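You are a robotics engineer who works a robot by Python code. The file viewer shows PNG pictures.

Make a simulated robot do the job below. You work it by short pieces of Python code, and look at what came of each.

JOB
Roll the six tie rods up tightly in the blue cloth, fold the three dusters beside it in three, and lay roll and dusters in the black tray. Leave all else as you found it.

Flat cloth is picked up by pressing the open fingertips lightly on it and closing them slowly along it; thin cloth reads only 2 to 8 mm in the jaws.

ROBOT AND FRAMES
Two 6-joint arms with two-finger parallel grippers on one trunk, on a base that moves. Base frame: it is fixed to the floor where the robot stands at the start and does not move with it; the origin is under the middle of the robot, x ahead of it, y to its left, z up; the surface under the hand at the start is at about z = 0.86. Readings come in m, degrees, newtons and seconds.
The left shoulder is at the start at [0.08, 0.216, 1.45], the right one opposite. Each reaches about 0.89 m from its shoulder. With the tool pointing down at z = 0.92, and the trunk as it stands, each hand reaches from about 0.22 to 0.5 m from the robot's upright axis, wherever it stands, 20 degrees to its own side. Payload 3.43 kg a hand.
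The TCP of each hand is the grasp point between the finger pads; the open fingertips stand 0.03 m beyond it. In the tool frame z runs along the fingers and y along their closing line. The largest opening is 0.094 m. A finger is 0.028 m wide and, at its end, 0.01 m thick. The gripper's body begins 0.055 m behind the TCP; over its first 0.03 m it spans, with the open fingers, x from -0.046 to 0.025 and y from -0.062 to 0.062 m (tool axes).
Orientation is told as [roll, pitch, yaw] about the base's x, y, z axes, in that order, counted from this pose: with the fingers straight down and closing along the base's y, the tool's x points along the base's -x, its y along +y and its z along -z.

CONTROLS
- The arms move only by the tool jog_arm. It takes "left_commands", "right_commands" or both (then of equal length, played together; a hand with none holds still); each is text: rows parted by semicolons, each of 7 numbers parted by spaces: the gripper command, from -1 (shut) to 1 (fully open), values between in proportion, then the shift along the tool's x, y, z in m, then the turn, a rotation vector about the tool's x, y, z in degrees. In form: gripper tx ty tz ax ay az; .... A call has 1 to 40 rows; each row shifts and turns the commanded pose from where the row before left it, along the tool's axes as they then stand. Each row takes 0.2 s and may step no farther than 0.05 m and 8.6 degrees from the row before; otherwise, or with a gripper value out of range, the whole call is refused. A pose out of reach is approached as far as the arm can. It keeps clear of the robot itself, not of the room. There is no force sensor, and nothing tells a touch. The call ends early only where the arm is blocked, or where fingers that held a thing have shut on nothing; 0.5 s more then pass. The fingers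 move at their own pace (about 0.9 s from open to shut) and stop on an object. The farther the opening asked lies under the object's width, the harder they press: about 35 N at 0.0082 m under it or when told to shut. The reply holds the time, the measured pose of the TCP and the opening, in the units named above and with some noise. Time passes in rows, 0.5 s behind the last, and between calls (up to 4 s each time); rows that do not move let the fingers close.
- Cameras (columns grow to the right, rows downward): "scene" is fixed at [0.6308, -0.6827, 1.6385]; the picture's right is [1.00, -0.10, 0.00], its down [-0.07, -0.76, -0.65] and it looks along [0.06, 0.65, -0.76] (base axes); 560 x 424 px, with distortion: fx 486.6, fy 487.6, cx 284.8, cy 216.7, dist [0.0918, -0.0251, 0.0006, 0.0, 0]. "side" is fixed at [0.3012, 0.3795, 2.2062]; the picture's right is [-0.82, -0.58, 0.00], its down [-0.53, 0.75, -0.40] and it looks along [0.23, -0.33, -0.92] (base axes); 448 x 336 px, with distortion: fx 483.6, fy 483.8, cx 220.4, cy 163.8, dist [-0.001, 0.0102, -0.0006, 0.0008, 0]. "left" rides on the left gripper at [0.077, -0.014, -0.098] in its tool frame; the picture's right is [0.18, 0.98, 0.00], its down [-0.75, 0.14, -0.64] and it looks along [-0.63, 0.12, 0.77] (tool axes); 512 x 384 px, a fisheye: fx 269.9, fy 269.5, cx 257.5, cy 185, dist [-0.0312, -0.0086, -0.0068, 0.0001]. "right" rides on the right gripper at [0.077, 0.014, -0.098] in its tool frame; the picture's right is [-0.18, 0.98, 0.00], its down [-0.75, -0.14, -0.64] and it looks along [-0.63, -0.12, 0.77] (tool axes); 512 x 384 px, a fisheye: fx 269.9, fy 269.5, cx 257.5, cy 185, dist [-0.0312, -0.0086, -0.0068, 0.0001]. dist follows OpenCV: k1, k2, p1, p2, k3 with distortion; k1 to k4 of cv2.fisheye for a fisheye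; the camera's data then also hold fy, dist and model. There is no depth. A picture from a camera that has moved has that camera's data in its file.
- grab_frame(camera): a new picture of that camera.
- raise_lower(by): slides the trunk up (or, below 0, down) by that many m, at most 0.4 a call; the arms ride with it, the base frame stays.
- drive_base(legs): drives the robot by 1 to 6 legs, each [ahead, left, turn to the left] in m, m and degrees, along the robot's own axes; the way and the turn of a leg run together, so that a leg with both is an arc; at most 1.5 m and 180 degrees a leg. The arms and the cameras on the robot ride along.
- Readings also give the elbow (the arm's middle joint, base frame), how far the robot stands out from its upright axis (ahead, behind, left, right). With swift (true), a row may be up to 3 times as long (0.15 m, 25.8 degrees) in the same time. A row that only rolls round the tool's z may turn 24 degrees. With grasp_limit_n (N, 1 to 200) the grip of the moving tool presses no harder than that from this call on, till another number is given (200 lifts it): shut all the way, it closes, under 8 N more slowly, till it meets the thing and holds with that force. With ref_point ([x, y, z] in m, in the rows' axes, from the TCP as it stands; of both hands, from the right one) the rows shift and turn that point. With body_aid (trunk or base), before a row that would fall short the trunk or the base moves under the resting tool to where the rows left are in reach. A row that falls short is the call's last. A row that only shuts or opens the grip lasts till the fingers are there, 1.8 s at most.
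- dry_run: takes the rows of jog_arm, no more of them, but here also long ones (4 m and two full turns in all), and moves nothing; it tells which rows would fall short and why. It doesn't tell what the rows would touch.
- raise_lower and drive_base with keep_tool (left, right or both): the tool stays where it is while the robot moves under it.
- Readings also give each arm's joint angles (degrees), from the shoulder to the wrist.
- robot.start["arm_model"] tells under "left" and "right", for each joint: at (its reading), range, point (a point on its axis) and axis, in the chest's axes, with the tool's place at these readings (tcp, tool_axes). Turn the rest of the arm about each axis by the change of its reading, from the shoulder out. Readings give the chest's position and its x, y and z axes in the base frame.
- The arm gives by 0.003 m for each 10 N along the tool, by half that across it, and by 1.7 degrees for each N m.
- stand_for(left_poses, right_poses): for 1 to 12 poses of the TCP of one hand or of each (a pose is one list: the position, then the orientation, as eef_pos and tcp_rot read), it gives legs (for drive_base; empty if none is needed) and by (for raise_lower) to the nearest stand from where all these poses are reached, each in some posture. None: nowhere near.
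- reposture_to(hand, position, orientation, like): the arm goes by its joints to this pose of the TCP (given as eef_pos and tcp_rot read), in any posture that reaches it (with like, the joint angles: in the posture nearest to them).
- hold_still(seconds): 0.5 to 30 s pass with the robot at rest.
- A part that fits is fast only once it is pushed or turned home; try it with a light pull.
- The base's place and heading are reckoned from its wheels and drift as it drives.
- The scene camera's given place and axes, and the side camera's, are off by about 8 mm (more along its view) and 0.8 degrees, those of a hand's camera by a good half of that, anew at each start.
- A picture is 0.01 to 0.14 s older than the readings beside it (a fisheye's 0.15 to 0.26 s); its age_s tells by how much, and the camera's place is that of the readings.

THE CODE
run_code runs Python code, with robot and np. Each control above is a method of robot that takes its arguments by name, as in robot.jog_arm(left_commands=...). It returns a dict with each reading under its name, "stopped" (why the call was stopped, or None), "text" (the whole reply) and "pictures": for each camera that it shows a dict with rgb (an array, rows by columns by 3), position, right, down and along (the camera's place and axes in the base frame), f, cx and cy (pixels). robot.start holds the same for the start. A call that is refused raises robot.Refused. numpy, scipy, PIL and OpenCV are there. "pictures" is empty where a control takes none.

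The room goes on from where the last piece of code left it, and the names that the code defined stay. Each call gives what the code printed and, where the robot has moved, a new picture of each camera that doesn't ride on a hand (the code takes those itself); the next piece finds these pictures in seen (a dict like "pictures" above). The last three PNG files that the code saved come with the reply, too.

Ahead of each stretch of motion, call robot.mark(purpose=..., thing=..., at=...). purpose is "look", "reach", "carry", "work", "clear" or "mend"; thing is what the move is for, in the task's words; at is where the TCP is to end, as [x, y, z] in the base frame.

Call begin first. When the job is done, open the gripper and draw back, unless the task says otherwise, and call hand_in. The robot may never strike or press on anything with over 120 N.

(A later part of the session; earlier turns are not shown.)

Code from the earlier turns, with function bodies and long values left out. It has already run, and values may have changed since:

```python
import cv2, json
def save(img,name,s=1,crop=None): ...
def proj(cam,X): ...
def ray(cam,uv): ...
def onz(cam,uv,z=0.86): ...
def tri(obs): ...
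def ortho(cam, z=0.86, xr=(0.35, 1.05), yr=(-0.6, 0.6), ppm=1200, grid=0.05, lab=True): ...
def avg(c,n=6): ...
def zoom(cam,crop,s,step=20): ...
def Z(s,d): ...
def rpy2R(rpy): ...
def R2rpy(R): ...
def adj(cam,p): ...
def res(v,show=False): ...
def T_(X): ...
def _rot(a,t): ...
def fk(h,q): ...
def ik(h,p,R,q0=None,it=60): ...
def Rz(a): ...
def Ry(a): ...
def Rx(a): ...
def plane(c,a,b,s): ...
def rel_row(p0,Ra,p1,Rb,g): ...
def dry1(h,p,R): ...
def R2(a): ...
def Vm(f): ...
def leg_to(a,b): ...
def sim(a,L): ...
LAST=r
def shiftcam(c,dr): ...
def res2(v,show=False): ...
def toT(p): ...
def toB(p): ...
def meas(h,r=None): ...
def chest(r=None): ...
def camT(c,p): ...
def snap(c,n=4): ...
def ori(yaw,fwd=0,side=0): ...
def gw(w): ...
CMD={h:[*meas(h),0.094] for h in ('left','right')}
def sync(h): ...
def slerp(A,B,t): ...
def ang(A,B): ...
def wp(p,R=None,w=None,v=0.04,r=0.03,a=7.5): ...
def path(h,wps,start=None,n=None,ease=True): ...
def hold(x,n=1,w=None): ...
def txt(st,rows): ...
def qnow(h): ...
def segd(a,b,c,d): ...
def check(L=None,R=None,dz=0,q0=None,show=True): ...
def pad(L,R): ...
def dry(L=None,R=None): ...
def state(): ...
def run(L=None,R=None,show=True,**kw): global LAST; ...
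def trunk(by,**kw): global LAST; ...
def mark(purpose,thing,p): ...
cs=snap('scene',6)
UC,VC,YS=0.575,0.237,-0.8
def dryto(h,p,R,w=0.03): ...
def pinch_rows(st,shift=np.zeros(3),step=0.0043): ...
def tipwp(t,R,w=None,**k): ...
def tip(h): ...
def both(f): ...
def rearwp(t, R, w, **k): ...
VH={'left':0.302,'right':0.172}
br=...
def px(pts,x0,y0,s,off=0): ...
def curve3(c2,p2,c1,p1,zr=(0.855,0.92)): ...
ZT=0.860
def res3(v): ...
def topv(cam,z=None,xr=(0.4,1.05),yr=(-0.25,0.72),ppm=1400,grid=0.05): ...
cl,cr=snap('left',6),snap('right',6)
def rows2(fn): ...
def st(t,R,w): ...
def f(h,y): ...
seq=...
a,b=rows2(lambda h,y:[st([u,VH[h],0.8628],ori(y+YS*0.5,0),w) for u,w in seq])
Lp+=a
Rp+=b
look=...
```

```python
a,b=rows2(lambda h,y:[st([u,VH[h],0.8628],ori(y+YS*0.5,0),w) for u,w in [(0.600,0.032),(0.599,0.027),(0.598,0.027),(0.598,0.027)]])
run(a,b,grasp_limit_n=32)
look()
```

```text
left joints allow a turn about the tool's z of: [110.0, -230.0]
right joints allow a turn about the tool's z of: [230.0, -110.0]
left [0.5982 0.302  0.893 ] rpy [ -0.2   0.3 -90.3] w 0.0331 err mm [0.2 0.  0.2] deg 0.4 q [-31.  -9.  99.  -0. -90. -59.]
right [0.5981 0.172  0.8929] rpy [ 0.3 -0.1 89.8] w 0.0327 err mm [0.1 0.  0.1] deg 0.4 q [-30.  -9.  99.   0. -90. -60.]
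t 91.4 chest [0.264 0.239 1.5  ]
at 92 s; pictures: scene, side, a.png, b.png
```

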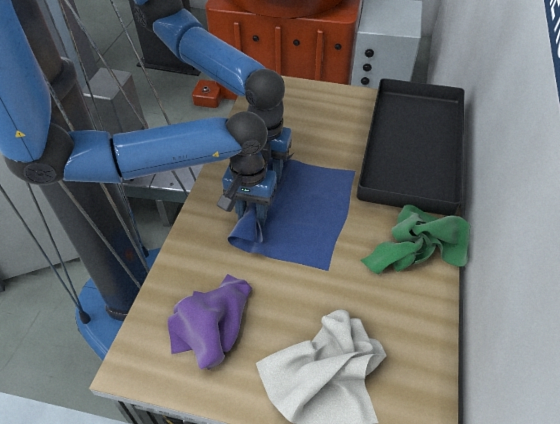

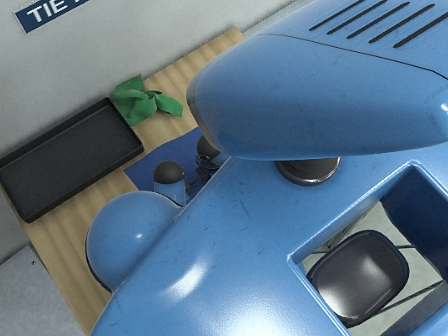

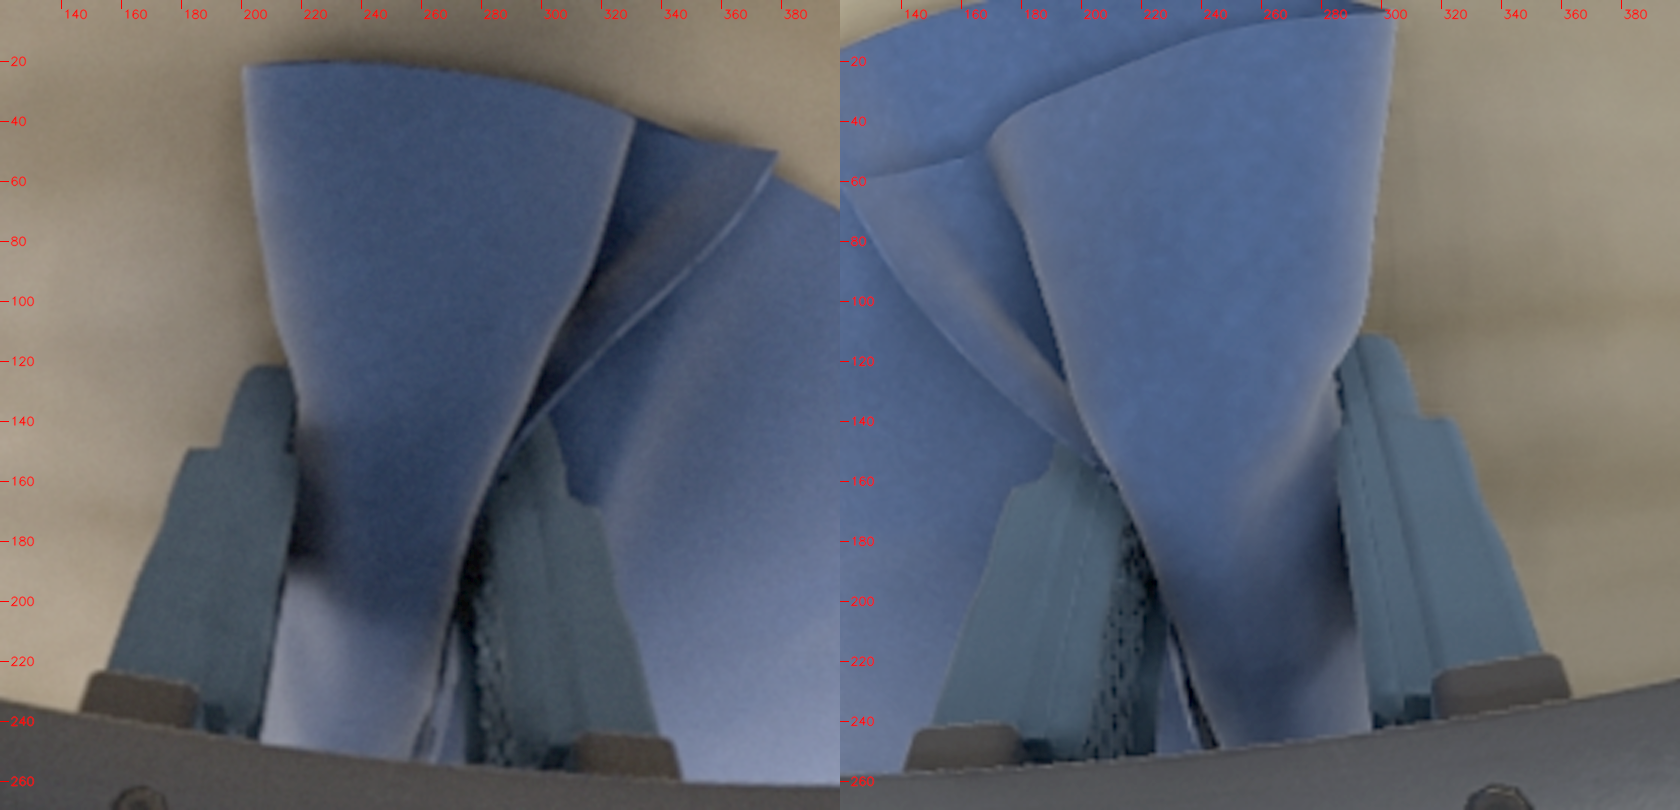

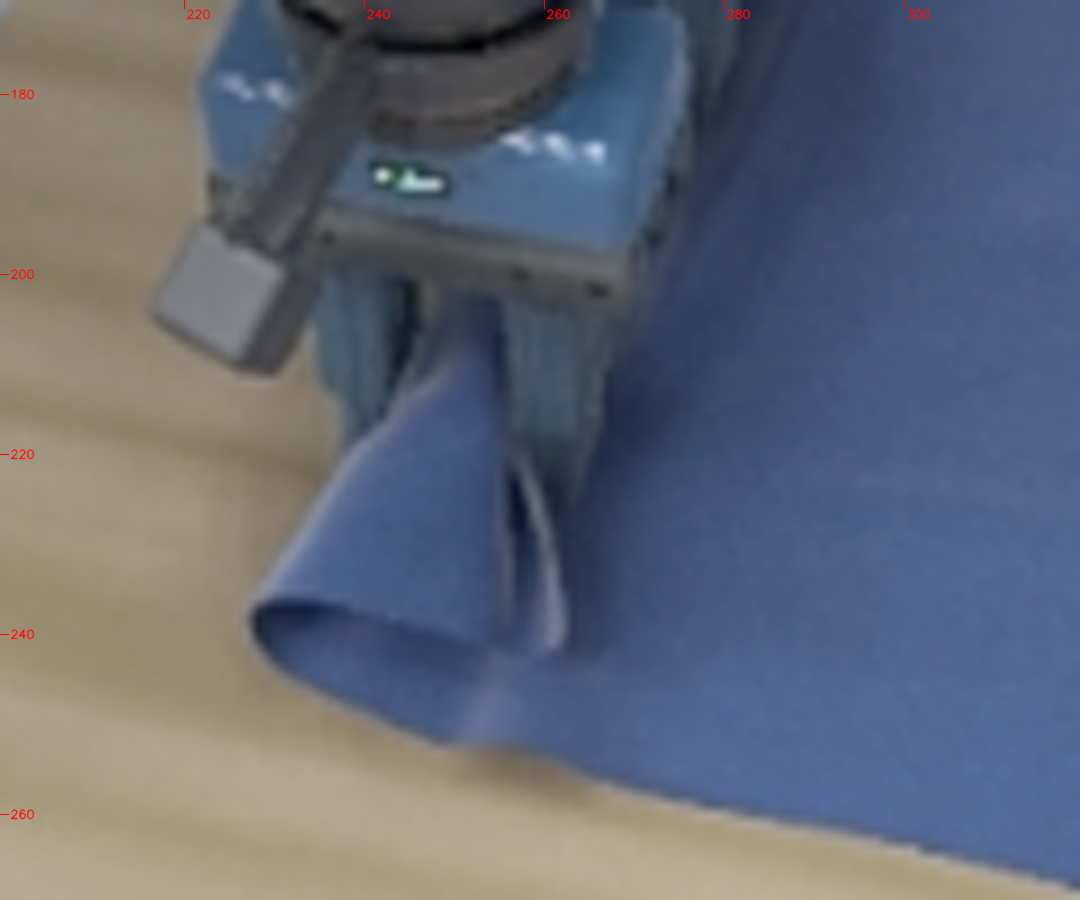

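```python
YR=-0.4
def gpose(h,c,tilt,depth,w,v=None):
    # c: (u,z) of the bundle's axis; the fingertips stand 'depth' beyond it
    R=Rz(YR)@ori(-90 if h=='left' else 90,tilt)
    vv=VH[h] if v is None else v
    C=np.array([c[0]-np.radians(YR)*(vv-VC),vv,c[1]])
    return [C+(depth-0.03)*R[:,2],R,w]
def zmin(tilt,gap,depth): 
    t=np.radians(abs(tilt)); return 0.862+(gap/2+0.009)*np.sin(t)+depth*np.cos(t)
def stroke(h,u0,u1,t0,t1,depth,gap,w,zfloor=0.0,n=None,z0=None):
    n=n or int(np.ceil(abs(t1-t0)/6.5))+1
    sp=np.ones(n);sp[0]=sp[-1]=0.5;ts=np.cumsum(sp)/sp.sum();o=[]
    for t in ts:
        th=t0+(t1-t0)*t
        o.append(gpose(h,(u0+(u1-u0)*t,max(zfloor,zmin(th,gap,depth))),th,depth,w))
    return o
Lp,Rp=[stroke(h,0.598,0.600,0,-46,0.014,0.033,0.022,0.877) for h in ('left','right')]
print(np.round(Lp[0][0]-CMD['left'][0],4),np.round(Rp[0][0]-CMD['right'][0],4))
check(Lp,Rp);dry(Lp,Rp)
check(Lp,Rp,dz=0.008)
```

```text
[ 0.0014 -0.      0.0004] [ 0.0005 -0.      0.0004]
left n 9 margins [ 77.  58.  50. 148.  -2. 104.] bad [6, 7, 8] maxstep 8 q end [ -20.   18.   56.   16. -117.  -68.]
right n 9 margins [ 78.  58.  49. 148.  -3. 104.] bad [6, 7, 8] maxstep 8 q end [ -20.   17.   57.   16. -118.  -68.]
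arm clearance 0.026 at row 0
dry: left hand would fall short: row 8 (row 8: joint 5 at its end (1 is at the shoulder); short by 0.002 m and 5.0 degrees; no clear posture reaches the last pose from here; it does with the base 0.424 m ahead and -0.424 to the left; it does with the tool turned by [-5.0, -14.0, 0.0] degrees about the base axes; with body_aid the robot looks for a place from which the rows are in reach)
right hand would fall short: row 8 (row 8: joint 5 at its end (1 is at the shoulder); short by 0.002 m and 6.0 degrees; no clear posture reaches the last pose from here; it does with the base 0.424 m ahead and 0.424 to the left; it does with the tool turned by [-5.0, -14.0, 0.0] degrees about the base axes; with body_aid the robot looks for a place from which the rows are in reach)
left n 9 margins [ 77.  59.  51. 148.  -0. 103.] bad [7, 8] maxstep 8 q end [ -20.   19.   53.   16. -115.  -69.]
right n 9 margins [ 78.  58.  51. 148.  -1. 103.] bad [7, 8] maxstep 8 q end [ -20.   18.   54.   16. -116.  -69.]
arm clearance 0.026 at row 0
at 92 s; pictures: scene, side
```

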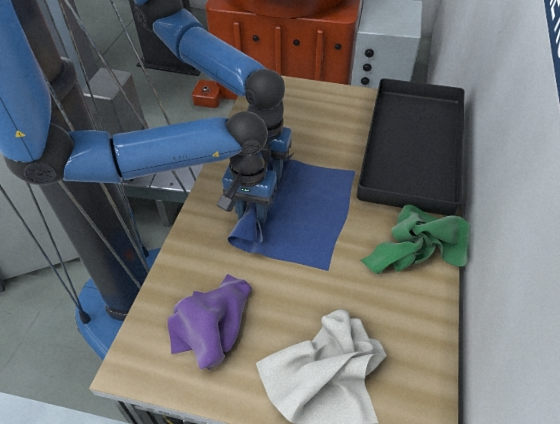

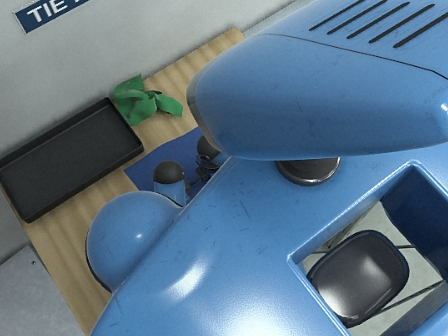

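```python
cp,cR=chest()
for dzc in (0,0.008):
  for dep in (0.014,0.005):
    print('trunk +',dzc,'depth',dep)
    for u in (0.59,0.60,0.61,0.62,0.63,0.64,0.66,0.68):
        s_=''
        for t in range(-20,-62,-4):
            p,R,w=gpose('right',(u,max(0.877,zmin(t,0.033,dep))),t,dep,0.03)
            q,ok,mg=ik('right',cR.T@(p-cp-[0,0,dzc]),cR.T@R,qnow('right'))
            s_+=('%4.0f'%mg.min() if ok else '   .')
        print(u,s_)
print(list(range(-20,-62,-4)))
```

```text
trunk + 0 depth 0.014
0.59    9   6   4   1  -0  -2  -3  -4  -4  -3   0
0.6    9   6   4   2   0  -1  -2  -3  -2  -1   7
0.61    9   6   4   2   1  -1  -1  -2  -1   2   .
0.62    9   7   4   3   1  -0  -1  -1   1   7   .
0.63    9   7   5   3   2   1   0   1   3   .   .
0.64   10   7   5   4   2   2   2   3   8   .   .
0.66   10   8   7   5   4   4   5  10   .   .   .
0.68   11  10   8   7   7   8  12   .   .   .   .
trunk + 0 depth 0.005
0.59    8   6   4   2  -0  -2  -3  -3  -3  -1   5
0.6    8   6   4   2   0  -1  -2  -2  -1   1   .
0.61    9   6   4   2   1  -0  -1  -1   0   5   .
0.62    9   7   5   3   1   0   0   0   3   .   .
0.63    9   7   5   3   2   1   1   2   6   .   .
0.64    9   7   6   4   3   2   3   4   .   .   .
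0.66   10   8   7   6   5   5   7   .   .   .   .
0.68   11  10   8   8   8   9   .   .   .   .   .
trunk + 0.008 depth 0.014
0.59   10   7   5   3   1  -0  -1  -2  -2  -0   8
0.6   10   8   5   3   2   0  -0  -1  -0   2   .
0.61   10   8   6   4   2   1   0   0   2   7   .
0.62   10   8   6   4   3   2   1   2   4   .   .
0.63   11   8   6   5   3   3   3   3   8   .   .
0.64   11   9   7   5   4   4   4   6   .   .   .
0.66   12  10   8   7   6   6   8   .   .   .   .
0.68   13  11  10   9   9  10   .   .   .   .   .
trunk + 0.008 depth 0.005
0.59   10   7   5   3   1   0  -1  -1  -1   2   .
0.6   10   8   5   3   2   1   0  -0   1   5   .
0.61   10   8   6   4   2   1   1   1   3   .   .
0.62   10   8   6   4   3   2   2   3   6   .   .
0.63   11   9   7   5   4   3   3   5   .   .   .
0.64   11   9   7   6   5   4   5   8   .   .   .
0.66   12  10   8   7   7   7  10   .   .   .   .
0.68   13  11  10  10  10  12   .   .   .   .   .
[-20, -24, -28, -32, -36, -40, -44, -48, -52, -56, -60]
at 92 s; pictures: none, as the robot has not moved
```

```python
Lp,Rp=[stroke(h,0.598,0.606,0,-34,0.014,0.033,0.022,0.877) for h in ('left','right')]
check(Lp,Rp)
if dry(Lp,Rp):
    mark('work','blue cloth with tie rods',Rp[-1][0])
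    run(Lp,Rp,grasp_limit_n=22)
    look()
```

```text
left n 7 margins [ 77.  58.  50. 151.   1. 105.] bad [] maxstep 6 q end [ -22.   11.   71.   13. -114.  -67.]
right n 7 margins [ 78.  58.  49. 151.   1. 105.] bad [] maxstep 6 q end [ -21.   10.   72.   13. -114.  -67.]
arm clearance 0.026 at row 0
dry: every row is in reach
STOPPED stopped in row 7 (left hand): the held thing left the tool; the commanded pose is now the measured one
time: 94.1
left_eef_pos: [0.6829, 0.0853, 0.9009]
left_tcp_rot: [-34.1, -0.1, -109.3]
left_width: 0.0236
left_joint angles: [-21.7, 10.9, 0.0, 71.3, 12.9, -113.8, -66.8]
left_elbow: [0.555, 0.25, 1.151]
right_eef_pos: [0.6402, -0.0376, 0.901]
right_tcp_rot: [34.3, 0.0, 70.6]
right_width: 0.0217
right_joint angles: [-20.9, 10.5, 0.0, 71.8, 13.0, -114.1, -66.7]
right_elbow: [0.438, -0.087, 1.15]
left joints allow a turn about the tool's z of: [100.0, -230.0]
right joints allow a turn about the tool's z of: [230.0, -100.0]
trunk travel left (down, up): [-0.831, 0.009]
robot x, y, heading: [0.3313, 0.1408, -18.9]
stands out: [0.53, 0.38, 0.35, 0.38]
chest position: [0.3313, 0.1392, 1.4995]
chest axes: [[0.9462, -0.3237, -0.001], [0.3237, 0.9462, 0.0001], [0.001, -0.0004, 1.0]]
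stopped in row 7 (left hand): the held thing left the tool; the commanded pose is now the measured one
left [0.6159 0.302  0.9009] rpy [-34.1  -0.1 -90.3] w 0.0236 err mm [ 0.5  0.  -0.2] deg 0.2 q [ -22.   11.   71.   13. -114.  -67.]
right [0.6154 0.1719 0.901 ] rpy [34.3  0.  89.6] w 0.0217 err mm [ 1.  -0.1 -0.1] deg 0.3 q [ -21.   10.   72.   13. -114.  -67.]
t 94.1 chest [0.266 0.239 1.5  ]
Traceback (most recent call last):
  File "code43", line 6, in <module>
    run(Lp,Rp,grasp_limit_n=22)
    ~~~^^^^^^^^^^^^^^^^^^^^^^^^
  File "code13", line 102, in run
    print('STOPPED',LAST['stopped']);print(LAST['text']);state();raise RuntimeError('stopped')
                                                                 ^^^^^^^^^^^^^^^^^^^^^^^^^^^^^
RuntimeError: stopped
at 94 s; pictures: scene, side
```

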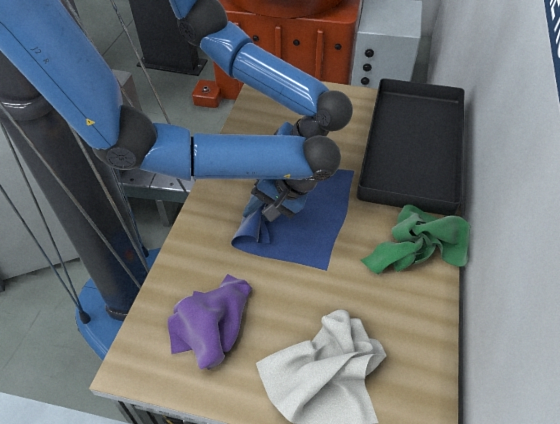

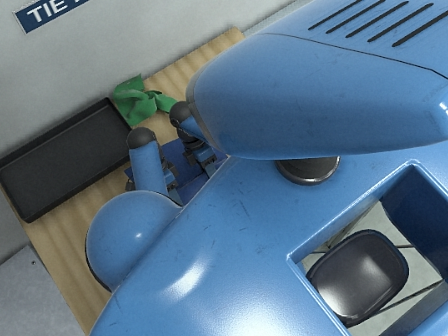

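```python
for h in CMD: sync(h)
look()
print(robot.grab_frame(camera='left')['text'])
save(br(np.hstack([zoom(cl,(0,0,512,300),2),zoom(cr,(0,0,512,300),2)])),'c.png')
```

```text
taken
at 95 s; pictures: a.png, b.png
```

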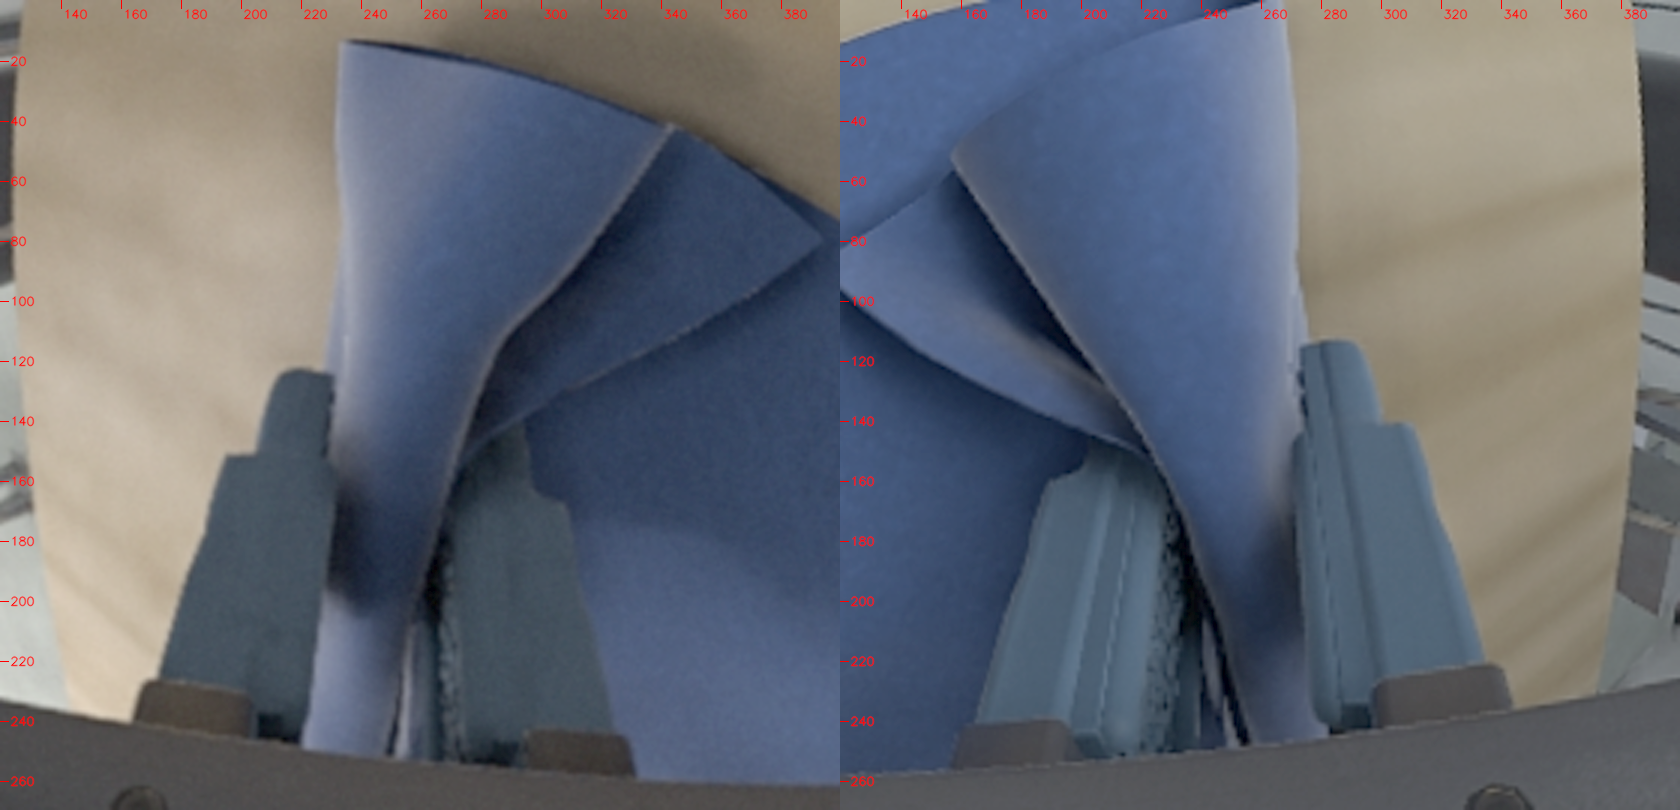

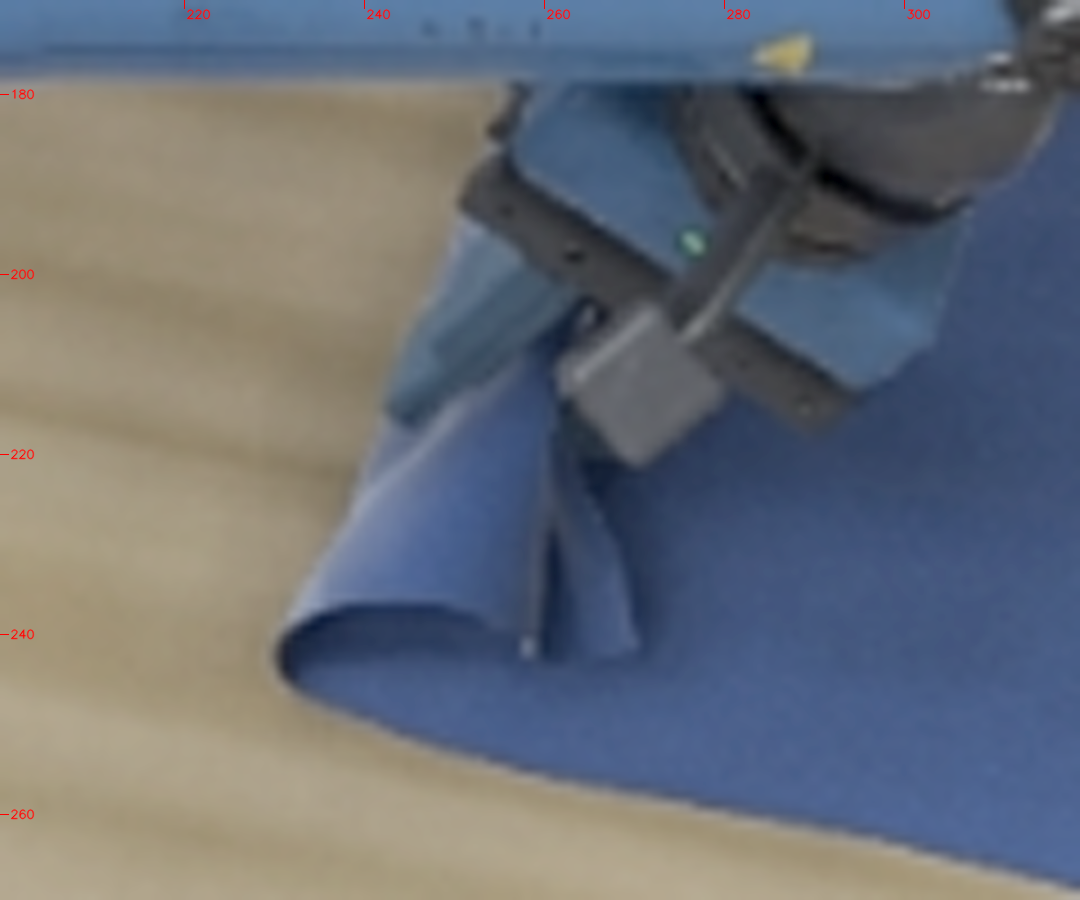

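```python
def drive(leg,**kw):
    global LAST
    LAST=robot.drive_base(legs=[leg],**kw)
    if LAST['stopped']: print(LAST['text'])
    state()
mark('work','blue cloth with tie rods',CMD['right'][0])
drive([-0.035,0,0],keep_tool='both')
for h in CMD: sync(h)
def frontwp(t,R,w,**k):
    yv=R[:,1]*np.sign(R[0,1]); return tipwp(np.array(t)-yv*w/2,R,w,**k)
def fronttip(h):
    p,R=meas(h); yv=R[:,1]*np.sign(R[0,1]); return p+0.03*R[:,2]+yv*LAST[h+'_width']/2
for h in CMD: print(h,fronttip(h).round(4))
```

```text
left [0.615  0.3022 0.9011] rpy [-34.1  -0.1 -90.2] w 0.0213 err mm [-0.8  0.2  0.2] deg 0.1 q [ -20.   17.   63.   12. -112.  -69.]
right [0.615  0.1718 0.9011] rpy [34.2 -0.1 89.6] w 0.0217 err mm [-0.4 -0.   0.1] deg 0.1 q [ -19.   17.   63.   12. -112.  -69.]
t 96.8 chest [0.23  0.239 1.5  ]
left [0.607  0.3022 0.8703]
right [0.6071 0.1719 0.8702]
at 97 s; pictures: scene, side
```

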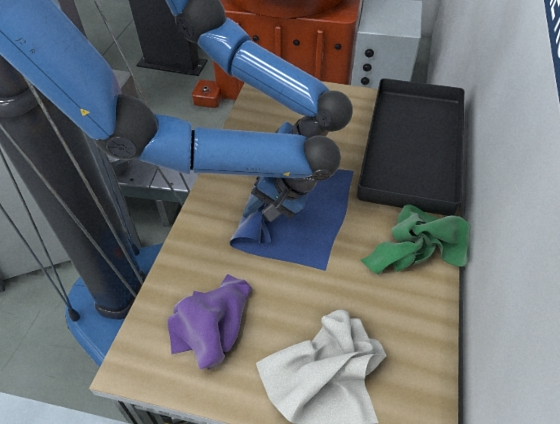

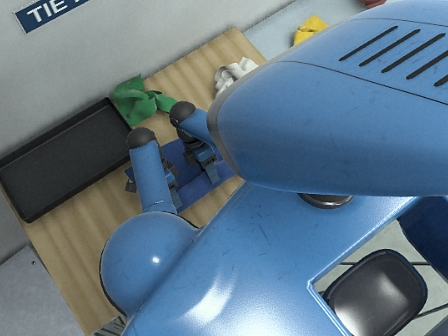

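```python
cl,cr,cs=snap('left',10),snap('right',10),snap('scene',10)
def draw(cam,img,pts,crop,s,col=(255,0,0),closed=False):
    q=((proj(cam,np.array(pts))-crop[:2]+0.5)*s).astype(np.int32); cv2.polylines(img,[q],closed,col,1,cv2.LINE_AA); return img
def enh(im):
    g=im.astype(np.float32); b=cv2.GaussianBlur(g,(0,0),25); return np.clip((g-b)*2.5+b*1.3,0,255).astype(np.uint8)
ims=[]
for c in (cl,cr):
    crop=(150,0,360,270);im=enh(zoom(c,crop,4))
    for u,col in ((0.57,(255,0,0)),(0.58,(0,255,0)),(0.59,(255,255,0))):
        draw(c,im,[[u,v,0.868] for v in np.linspace(0.14,0.335,30) if (proj(c,np.array([u,v,0.868]))>-1).all()],crop,4,col)
    ims.append(im)
save(np.hstack(ims),'a.png')
crop=(220,150,310,260);im=enh(zoom(cs,crop,9))
for u,col in ((0.57,(255,0,0)),(0.58,(0,255,0)),(0.59,(255,255,0))):
    draw(cs,im,[[u,v,0.868] for v in np.linspace(0.137,0.335,30)],crop,9,col)
save(im,'b.png')
save(enh(zoom(snap('side',10),(130,110,240,220),8)),'c.png')
```

```text
at 97 s; pictures: a.png, b.png, c.png
```

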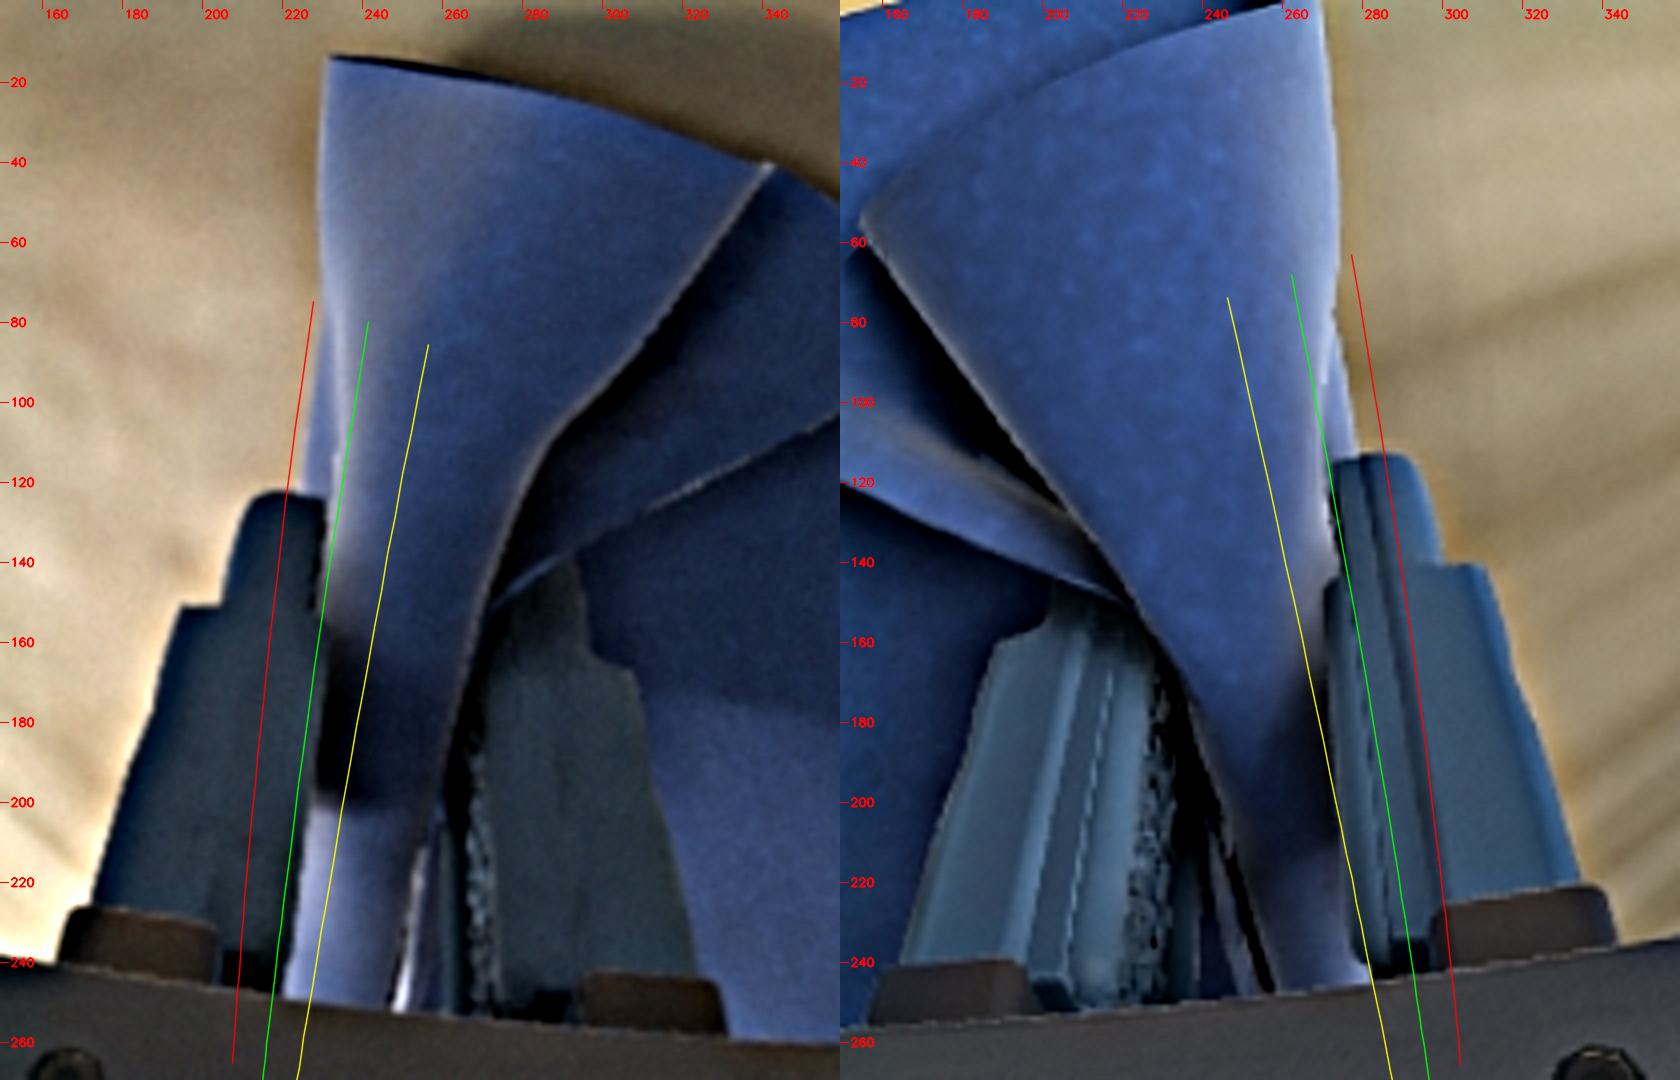

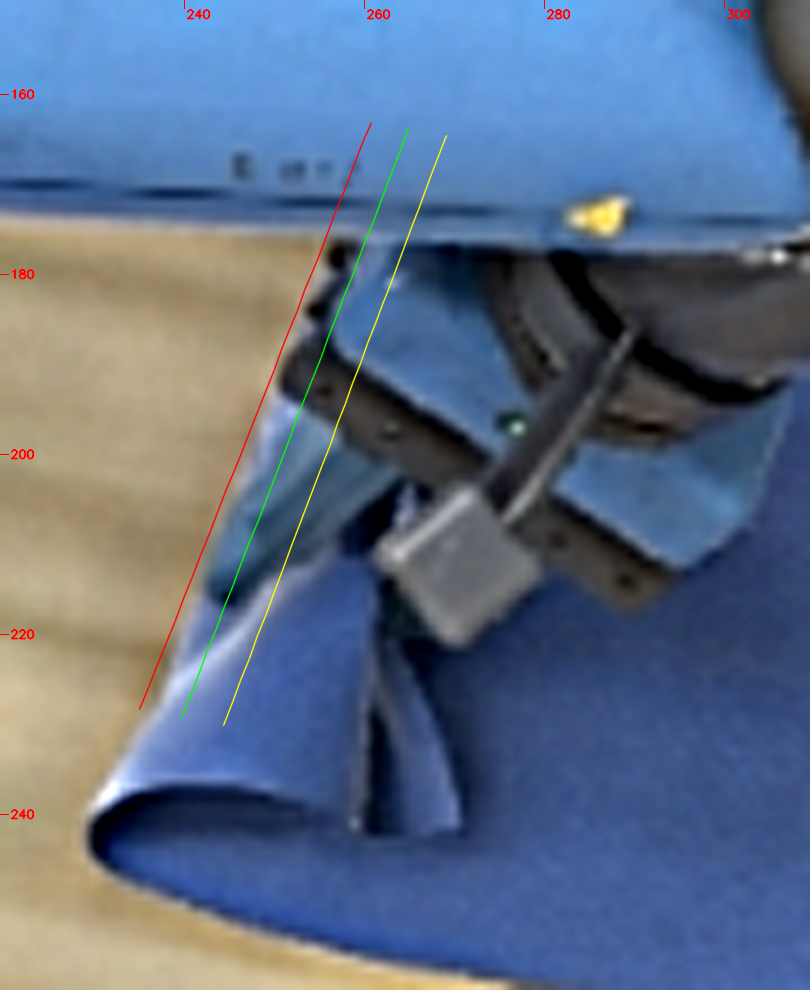

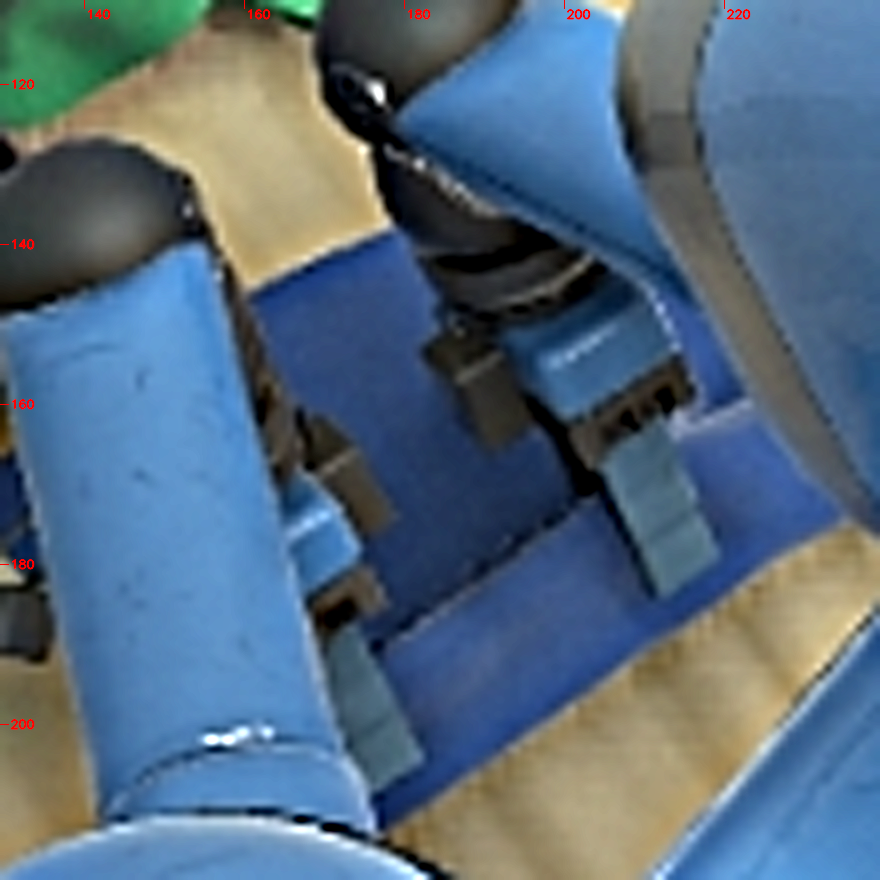

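```python
def fpose(h,u,z,tilt,w,wc=None,v=None):
    # u,z: inner corner of the far fingertip, for a true opening w
    R=Rz(YR)@ori(-90 if h=='left' else 90,tilt); vv=VH[h] if v is None else v
    yv=R[:,1]*np.sign(R[0,1]); t=np.array([u-np.radians(YR)*(vv-VC),vv,z])-yv*w/2
    return [t-0.03*R[:,2],R,w if wc is None else wc]
def trun(L,R,**k):
    try: run(L,R,**k)
    except RuntimeError:
        for h in CMD: sync(h)
a,b=[[[CMD[h][0],CMD[h][1],0.012]]*3 for h in ('left','right')]
trun(a,b,grasp_limit_n=6)
for h in CMD: print(h,fronttip(h).round(4))
```

```text
left joints allow a turn about the tool's z of: [100.0, -240.0]
right joints allow a turn about the tool's z of: [240.0, -100.0]
left [0.6147 0.3019 0.9015] rpy [-34.1   0.  -90.2] w 0.0198 err mm [-0.3 -0.3  0.4] deg 0.1 q [ -20.   17.   63.   12. -112.  -69.]
right [0.6144 0.1715 0.9013] rpy [34.2 -0.1 89.7] w 0.0198 err mm [-0.6 -0.3  0.2] deg 0.1 q [ -19.   17.   63.   12. -112.  -69.]
t 98.8 chest [0.229 0.239 1.5  ]
left [0.6061 0.3019 0.8711]
right [0.6057 0.1716 0.8709]
at 99 s; pictures: scene, side
```

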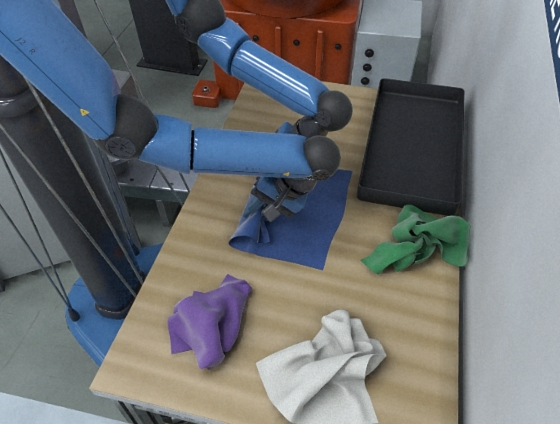

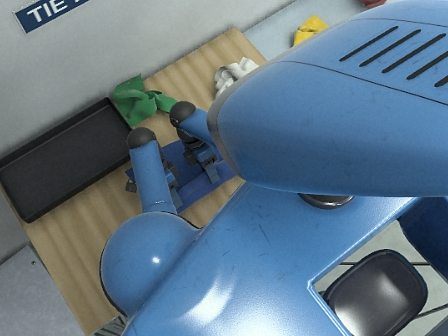

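```python
look()
save(topv(cs,ZT+0.001,(0.5,0.82),(0.05,0.42),3000,0.02),'c.png')
```

```text
at 100 s; pictures: a.png, b.png, c.png
```

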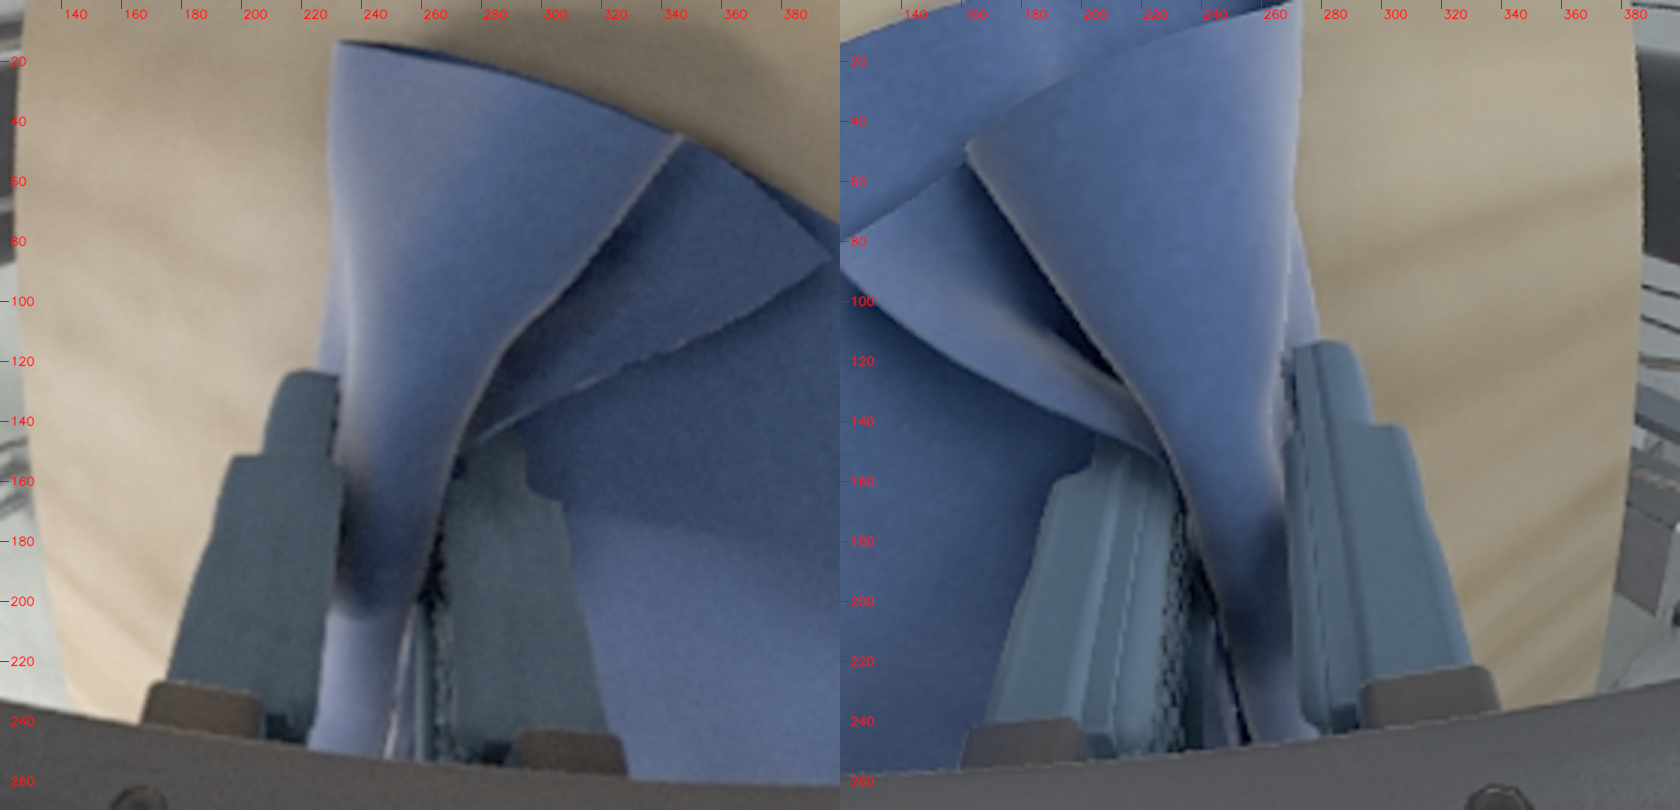

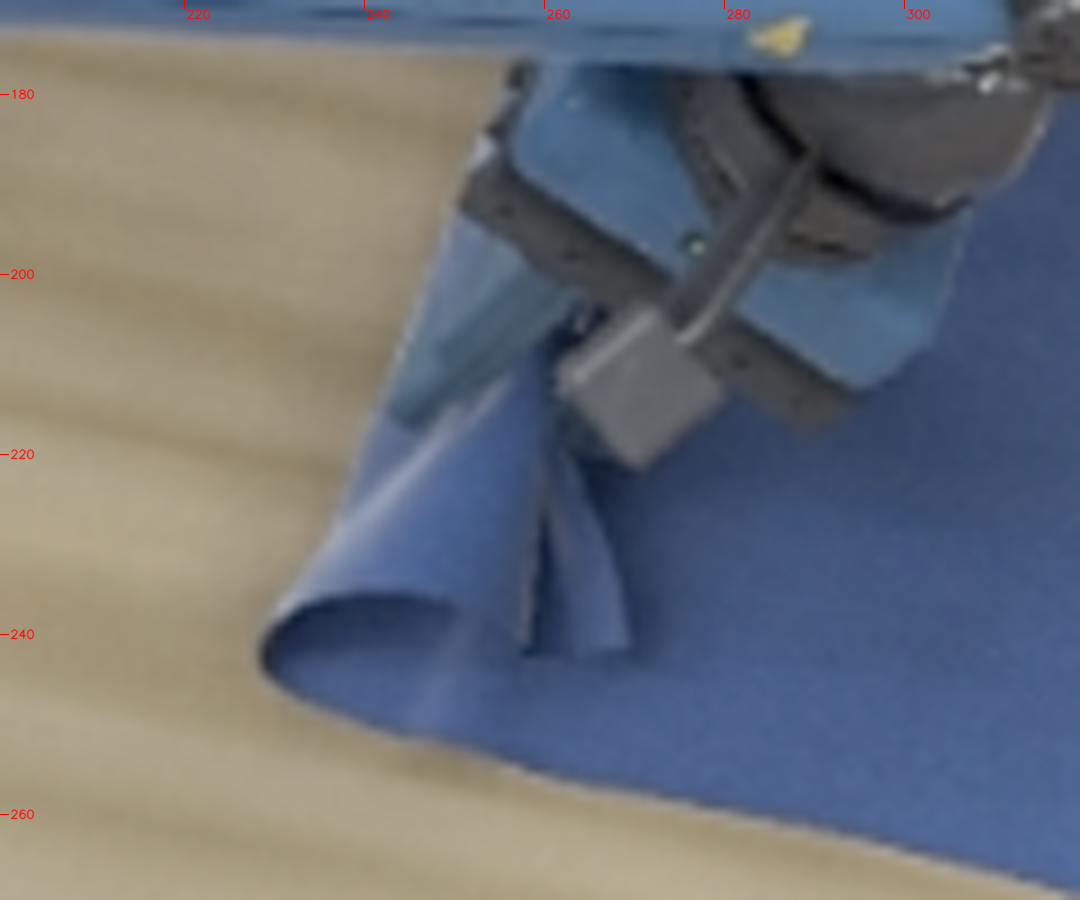

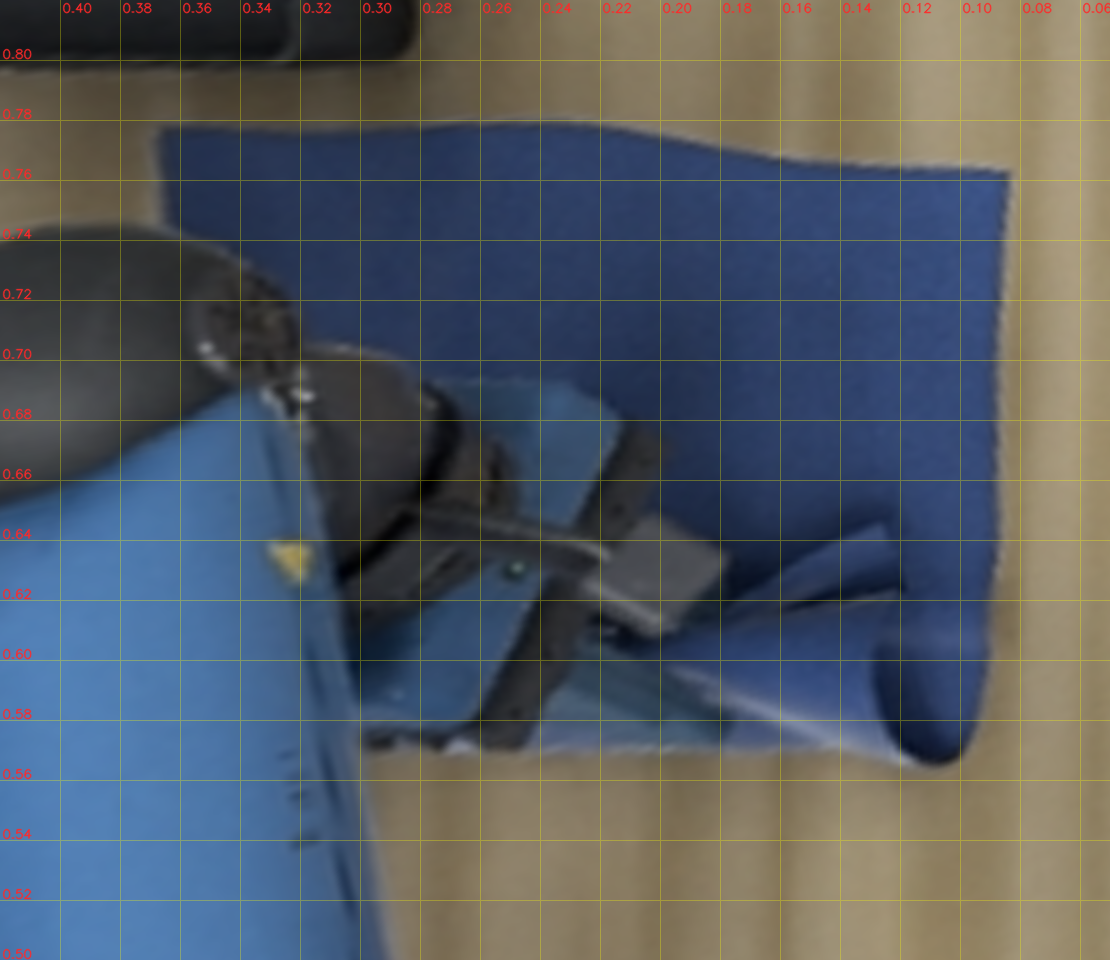

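```python
def f(h):
    o=[]
    for t in (0.1,0.3,0.5,0.7,0.9,1.0):
        tl=-34-14*t; o.append(fpose(h,0.605-0.011*t,0.871*(1-t)+0.8692*t,tl,0.0175,0.012))
    return o
Lp,Rp=f('left'),f('right')
print(np.round(Lp[0][0]-CMD['left'][0],4))
check(Lp,Rp)
if dry(Lp,Rp):
    trun(Lp,Rp,grasp_limit_n=5)
    for h in CMD: print(h,fronttip(h).round(4))
    look()
```

```text
[-0.0004 -0.0003 -0.0008]
left n 6 margins [ 87.  84.  34. 150.   2. 100.] bad [] maxstep 6 q end [ -19.   29.   36.   14. -111.  -72.]
right n 6 margins [ 88.  83.  36. 149.   2. 100.] bad [] maxstep 6 q end [ -18.   28.   38.   15. -112.  -72.]
arm clearance 0.026 at row 0
dry: every row is in reach
left joints allow a turn about the tool's z of: [100.0, -240.0]
right joints allow a turn about the tool's z of: [240.0, -100.0]
left [0.6123 0.3019 0.8978] rpy [-48.2   0.1 -90.3] w 0.0198 err mm [1.4 0.  2. ] deg 0.2 q [ -19.   29.   37.   14. -112.  -72.]
right [0.611  0.1718 0.8971] rpy [47.7  0.1 89.4] w 0.0194 err mm [ 1.  -0.1  1.3] deg 0.4 q [ -18.   27.   40.   15. -112.  -72.]
t 101.8 chest [0.23  0.239 1.5  ]
left [0.5965 0.302  0.8704]
right [0.5954 0.1719 0.8697]
at 102 s; pictures: scene, side, a.png, b.png
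```

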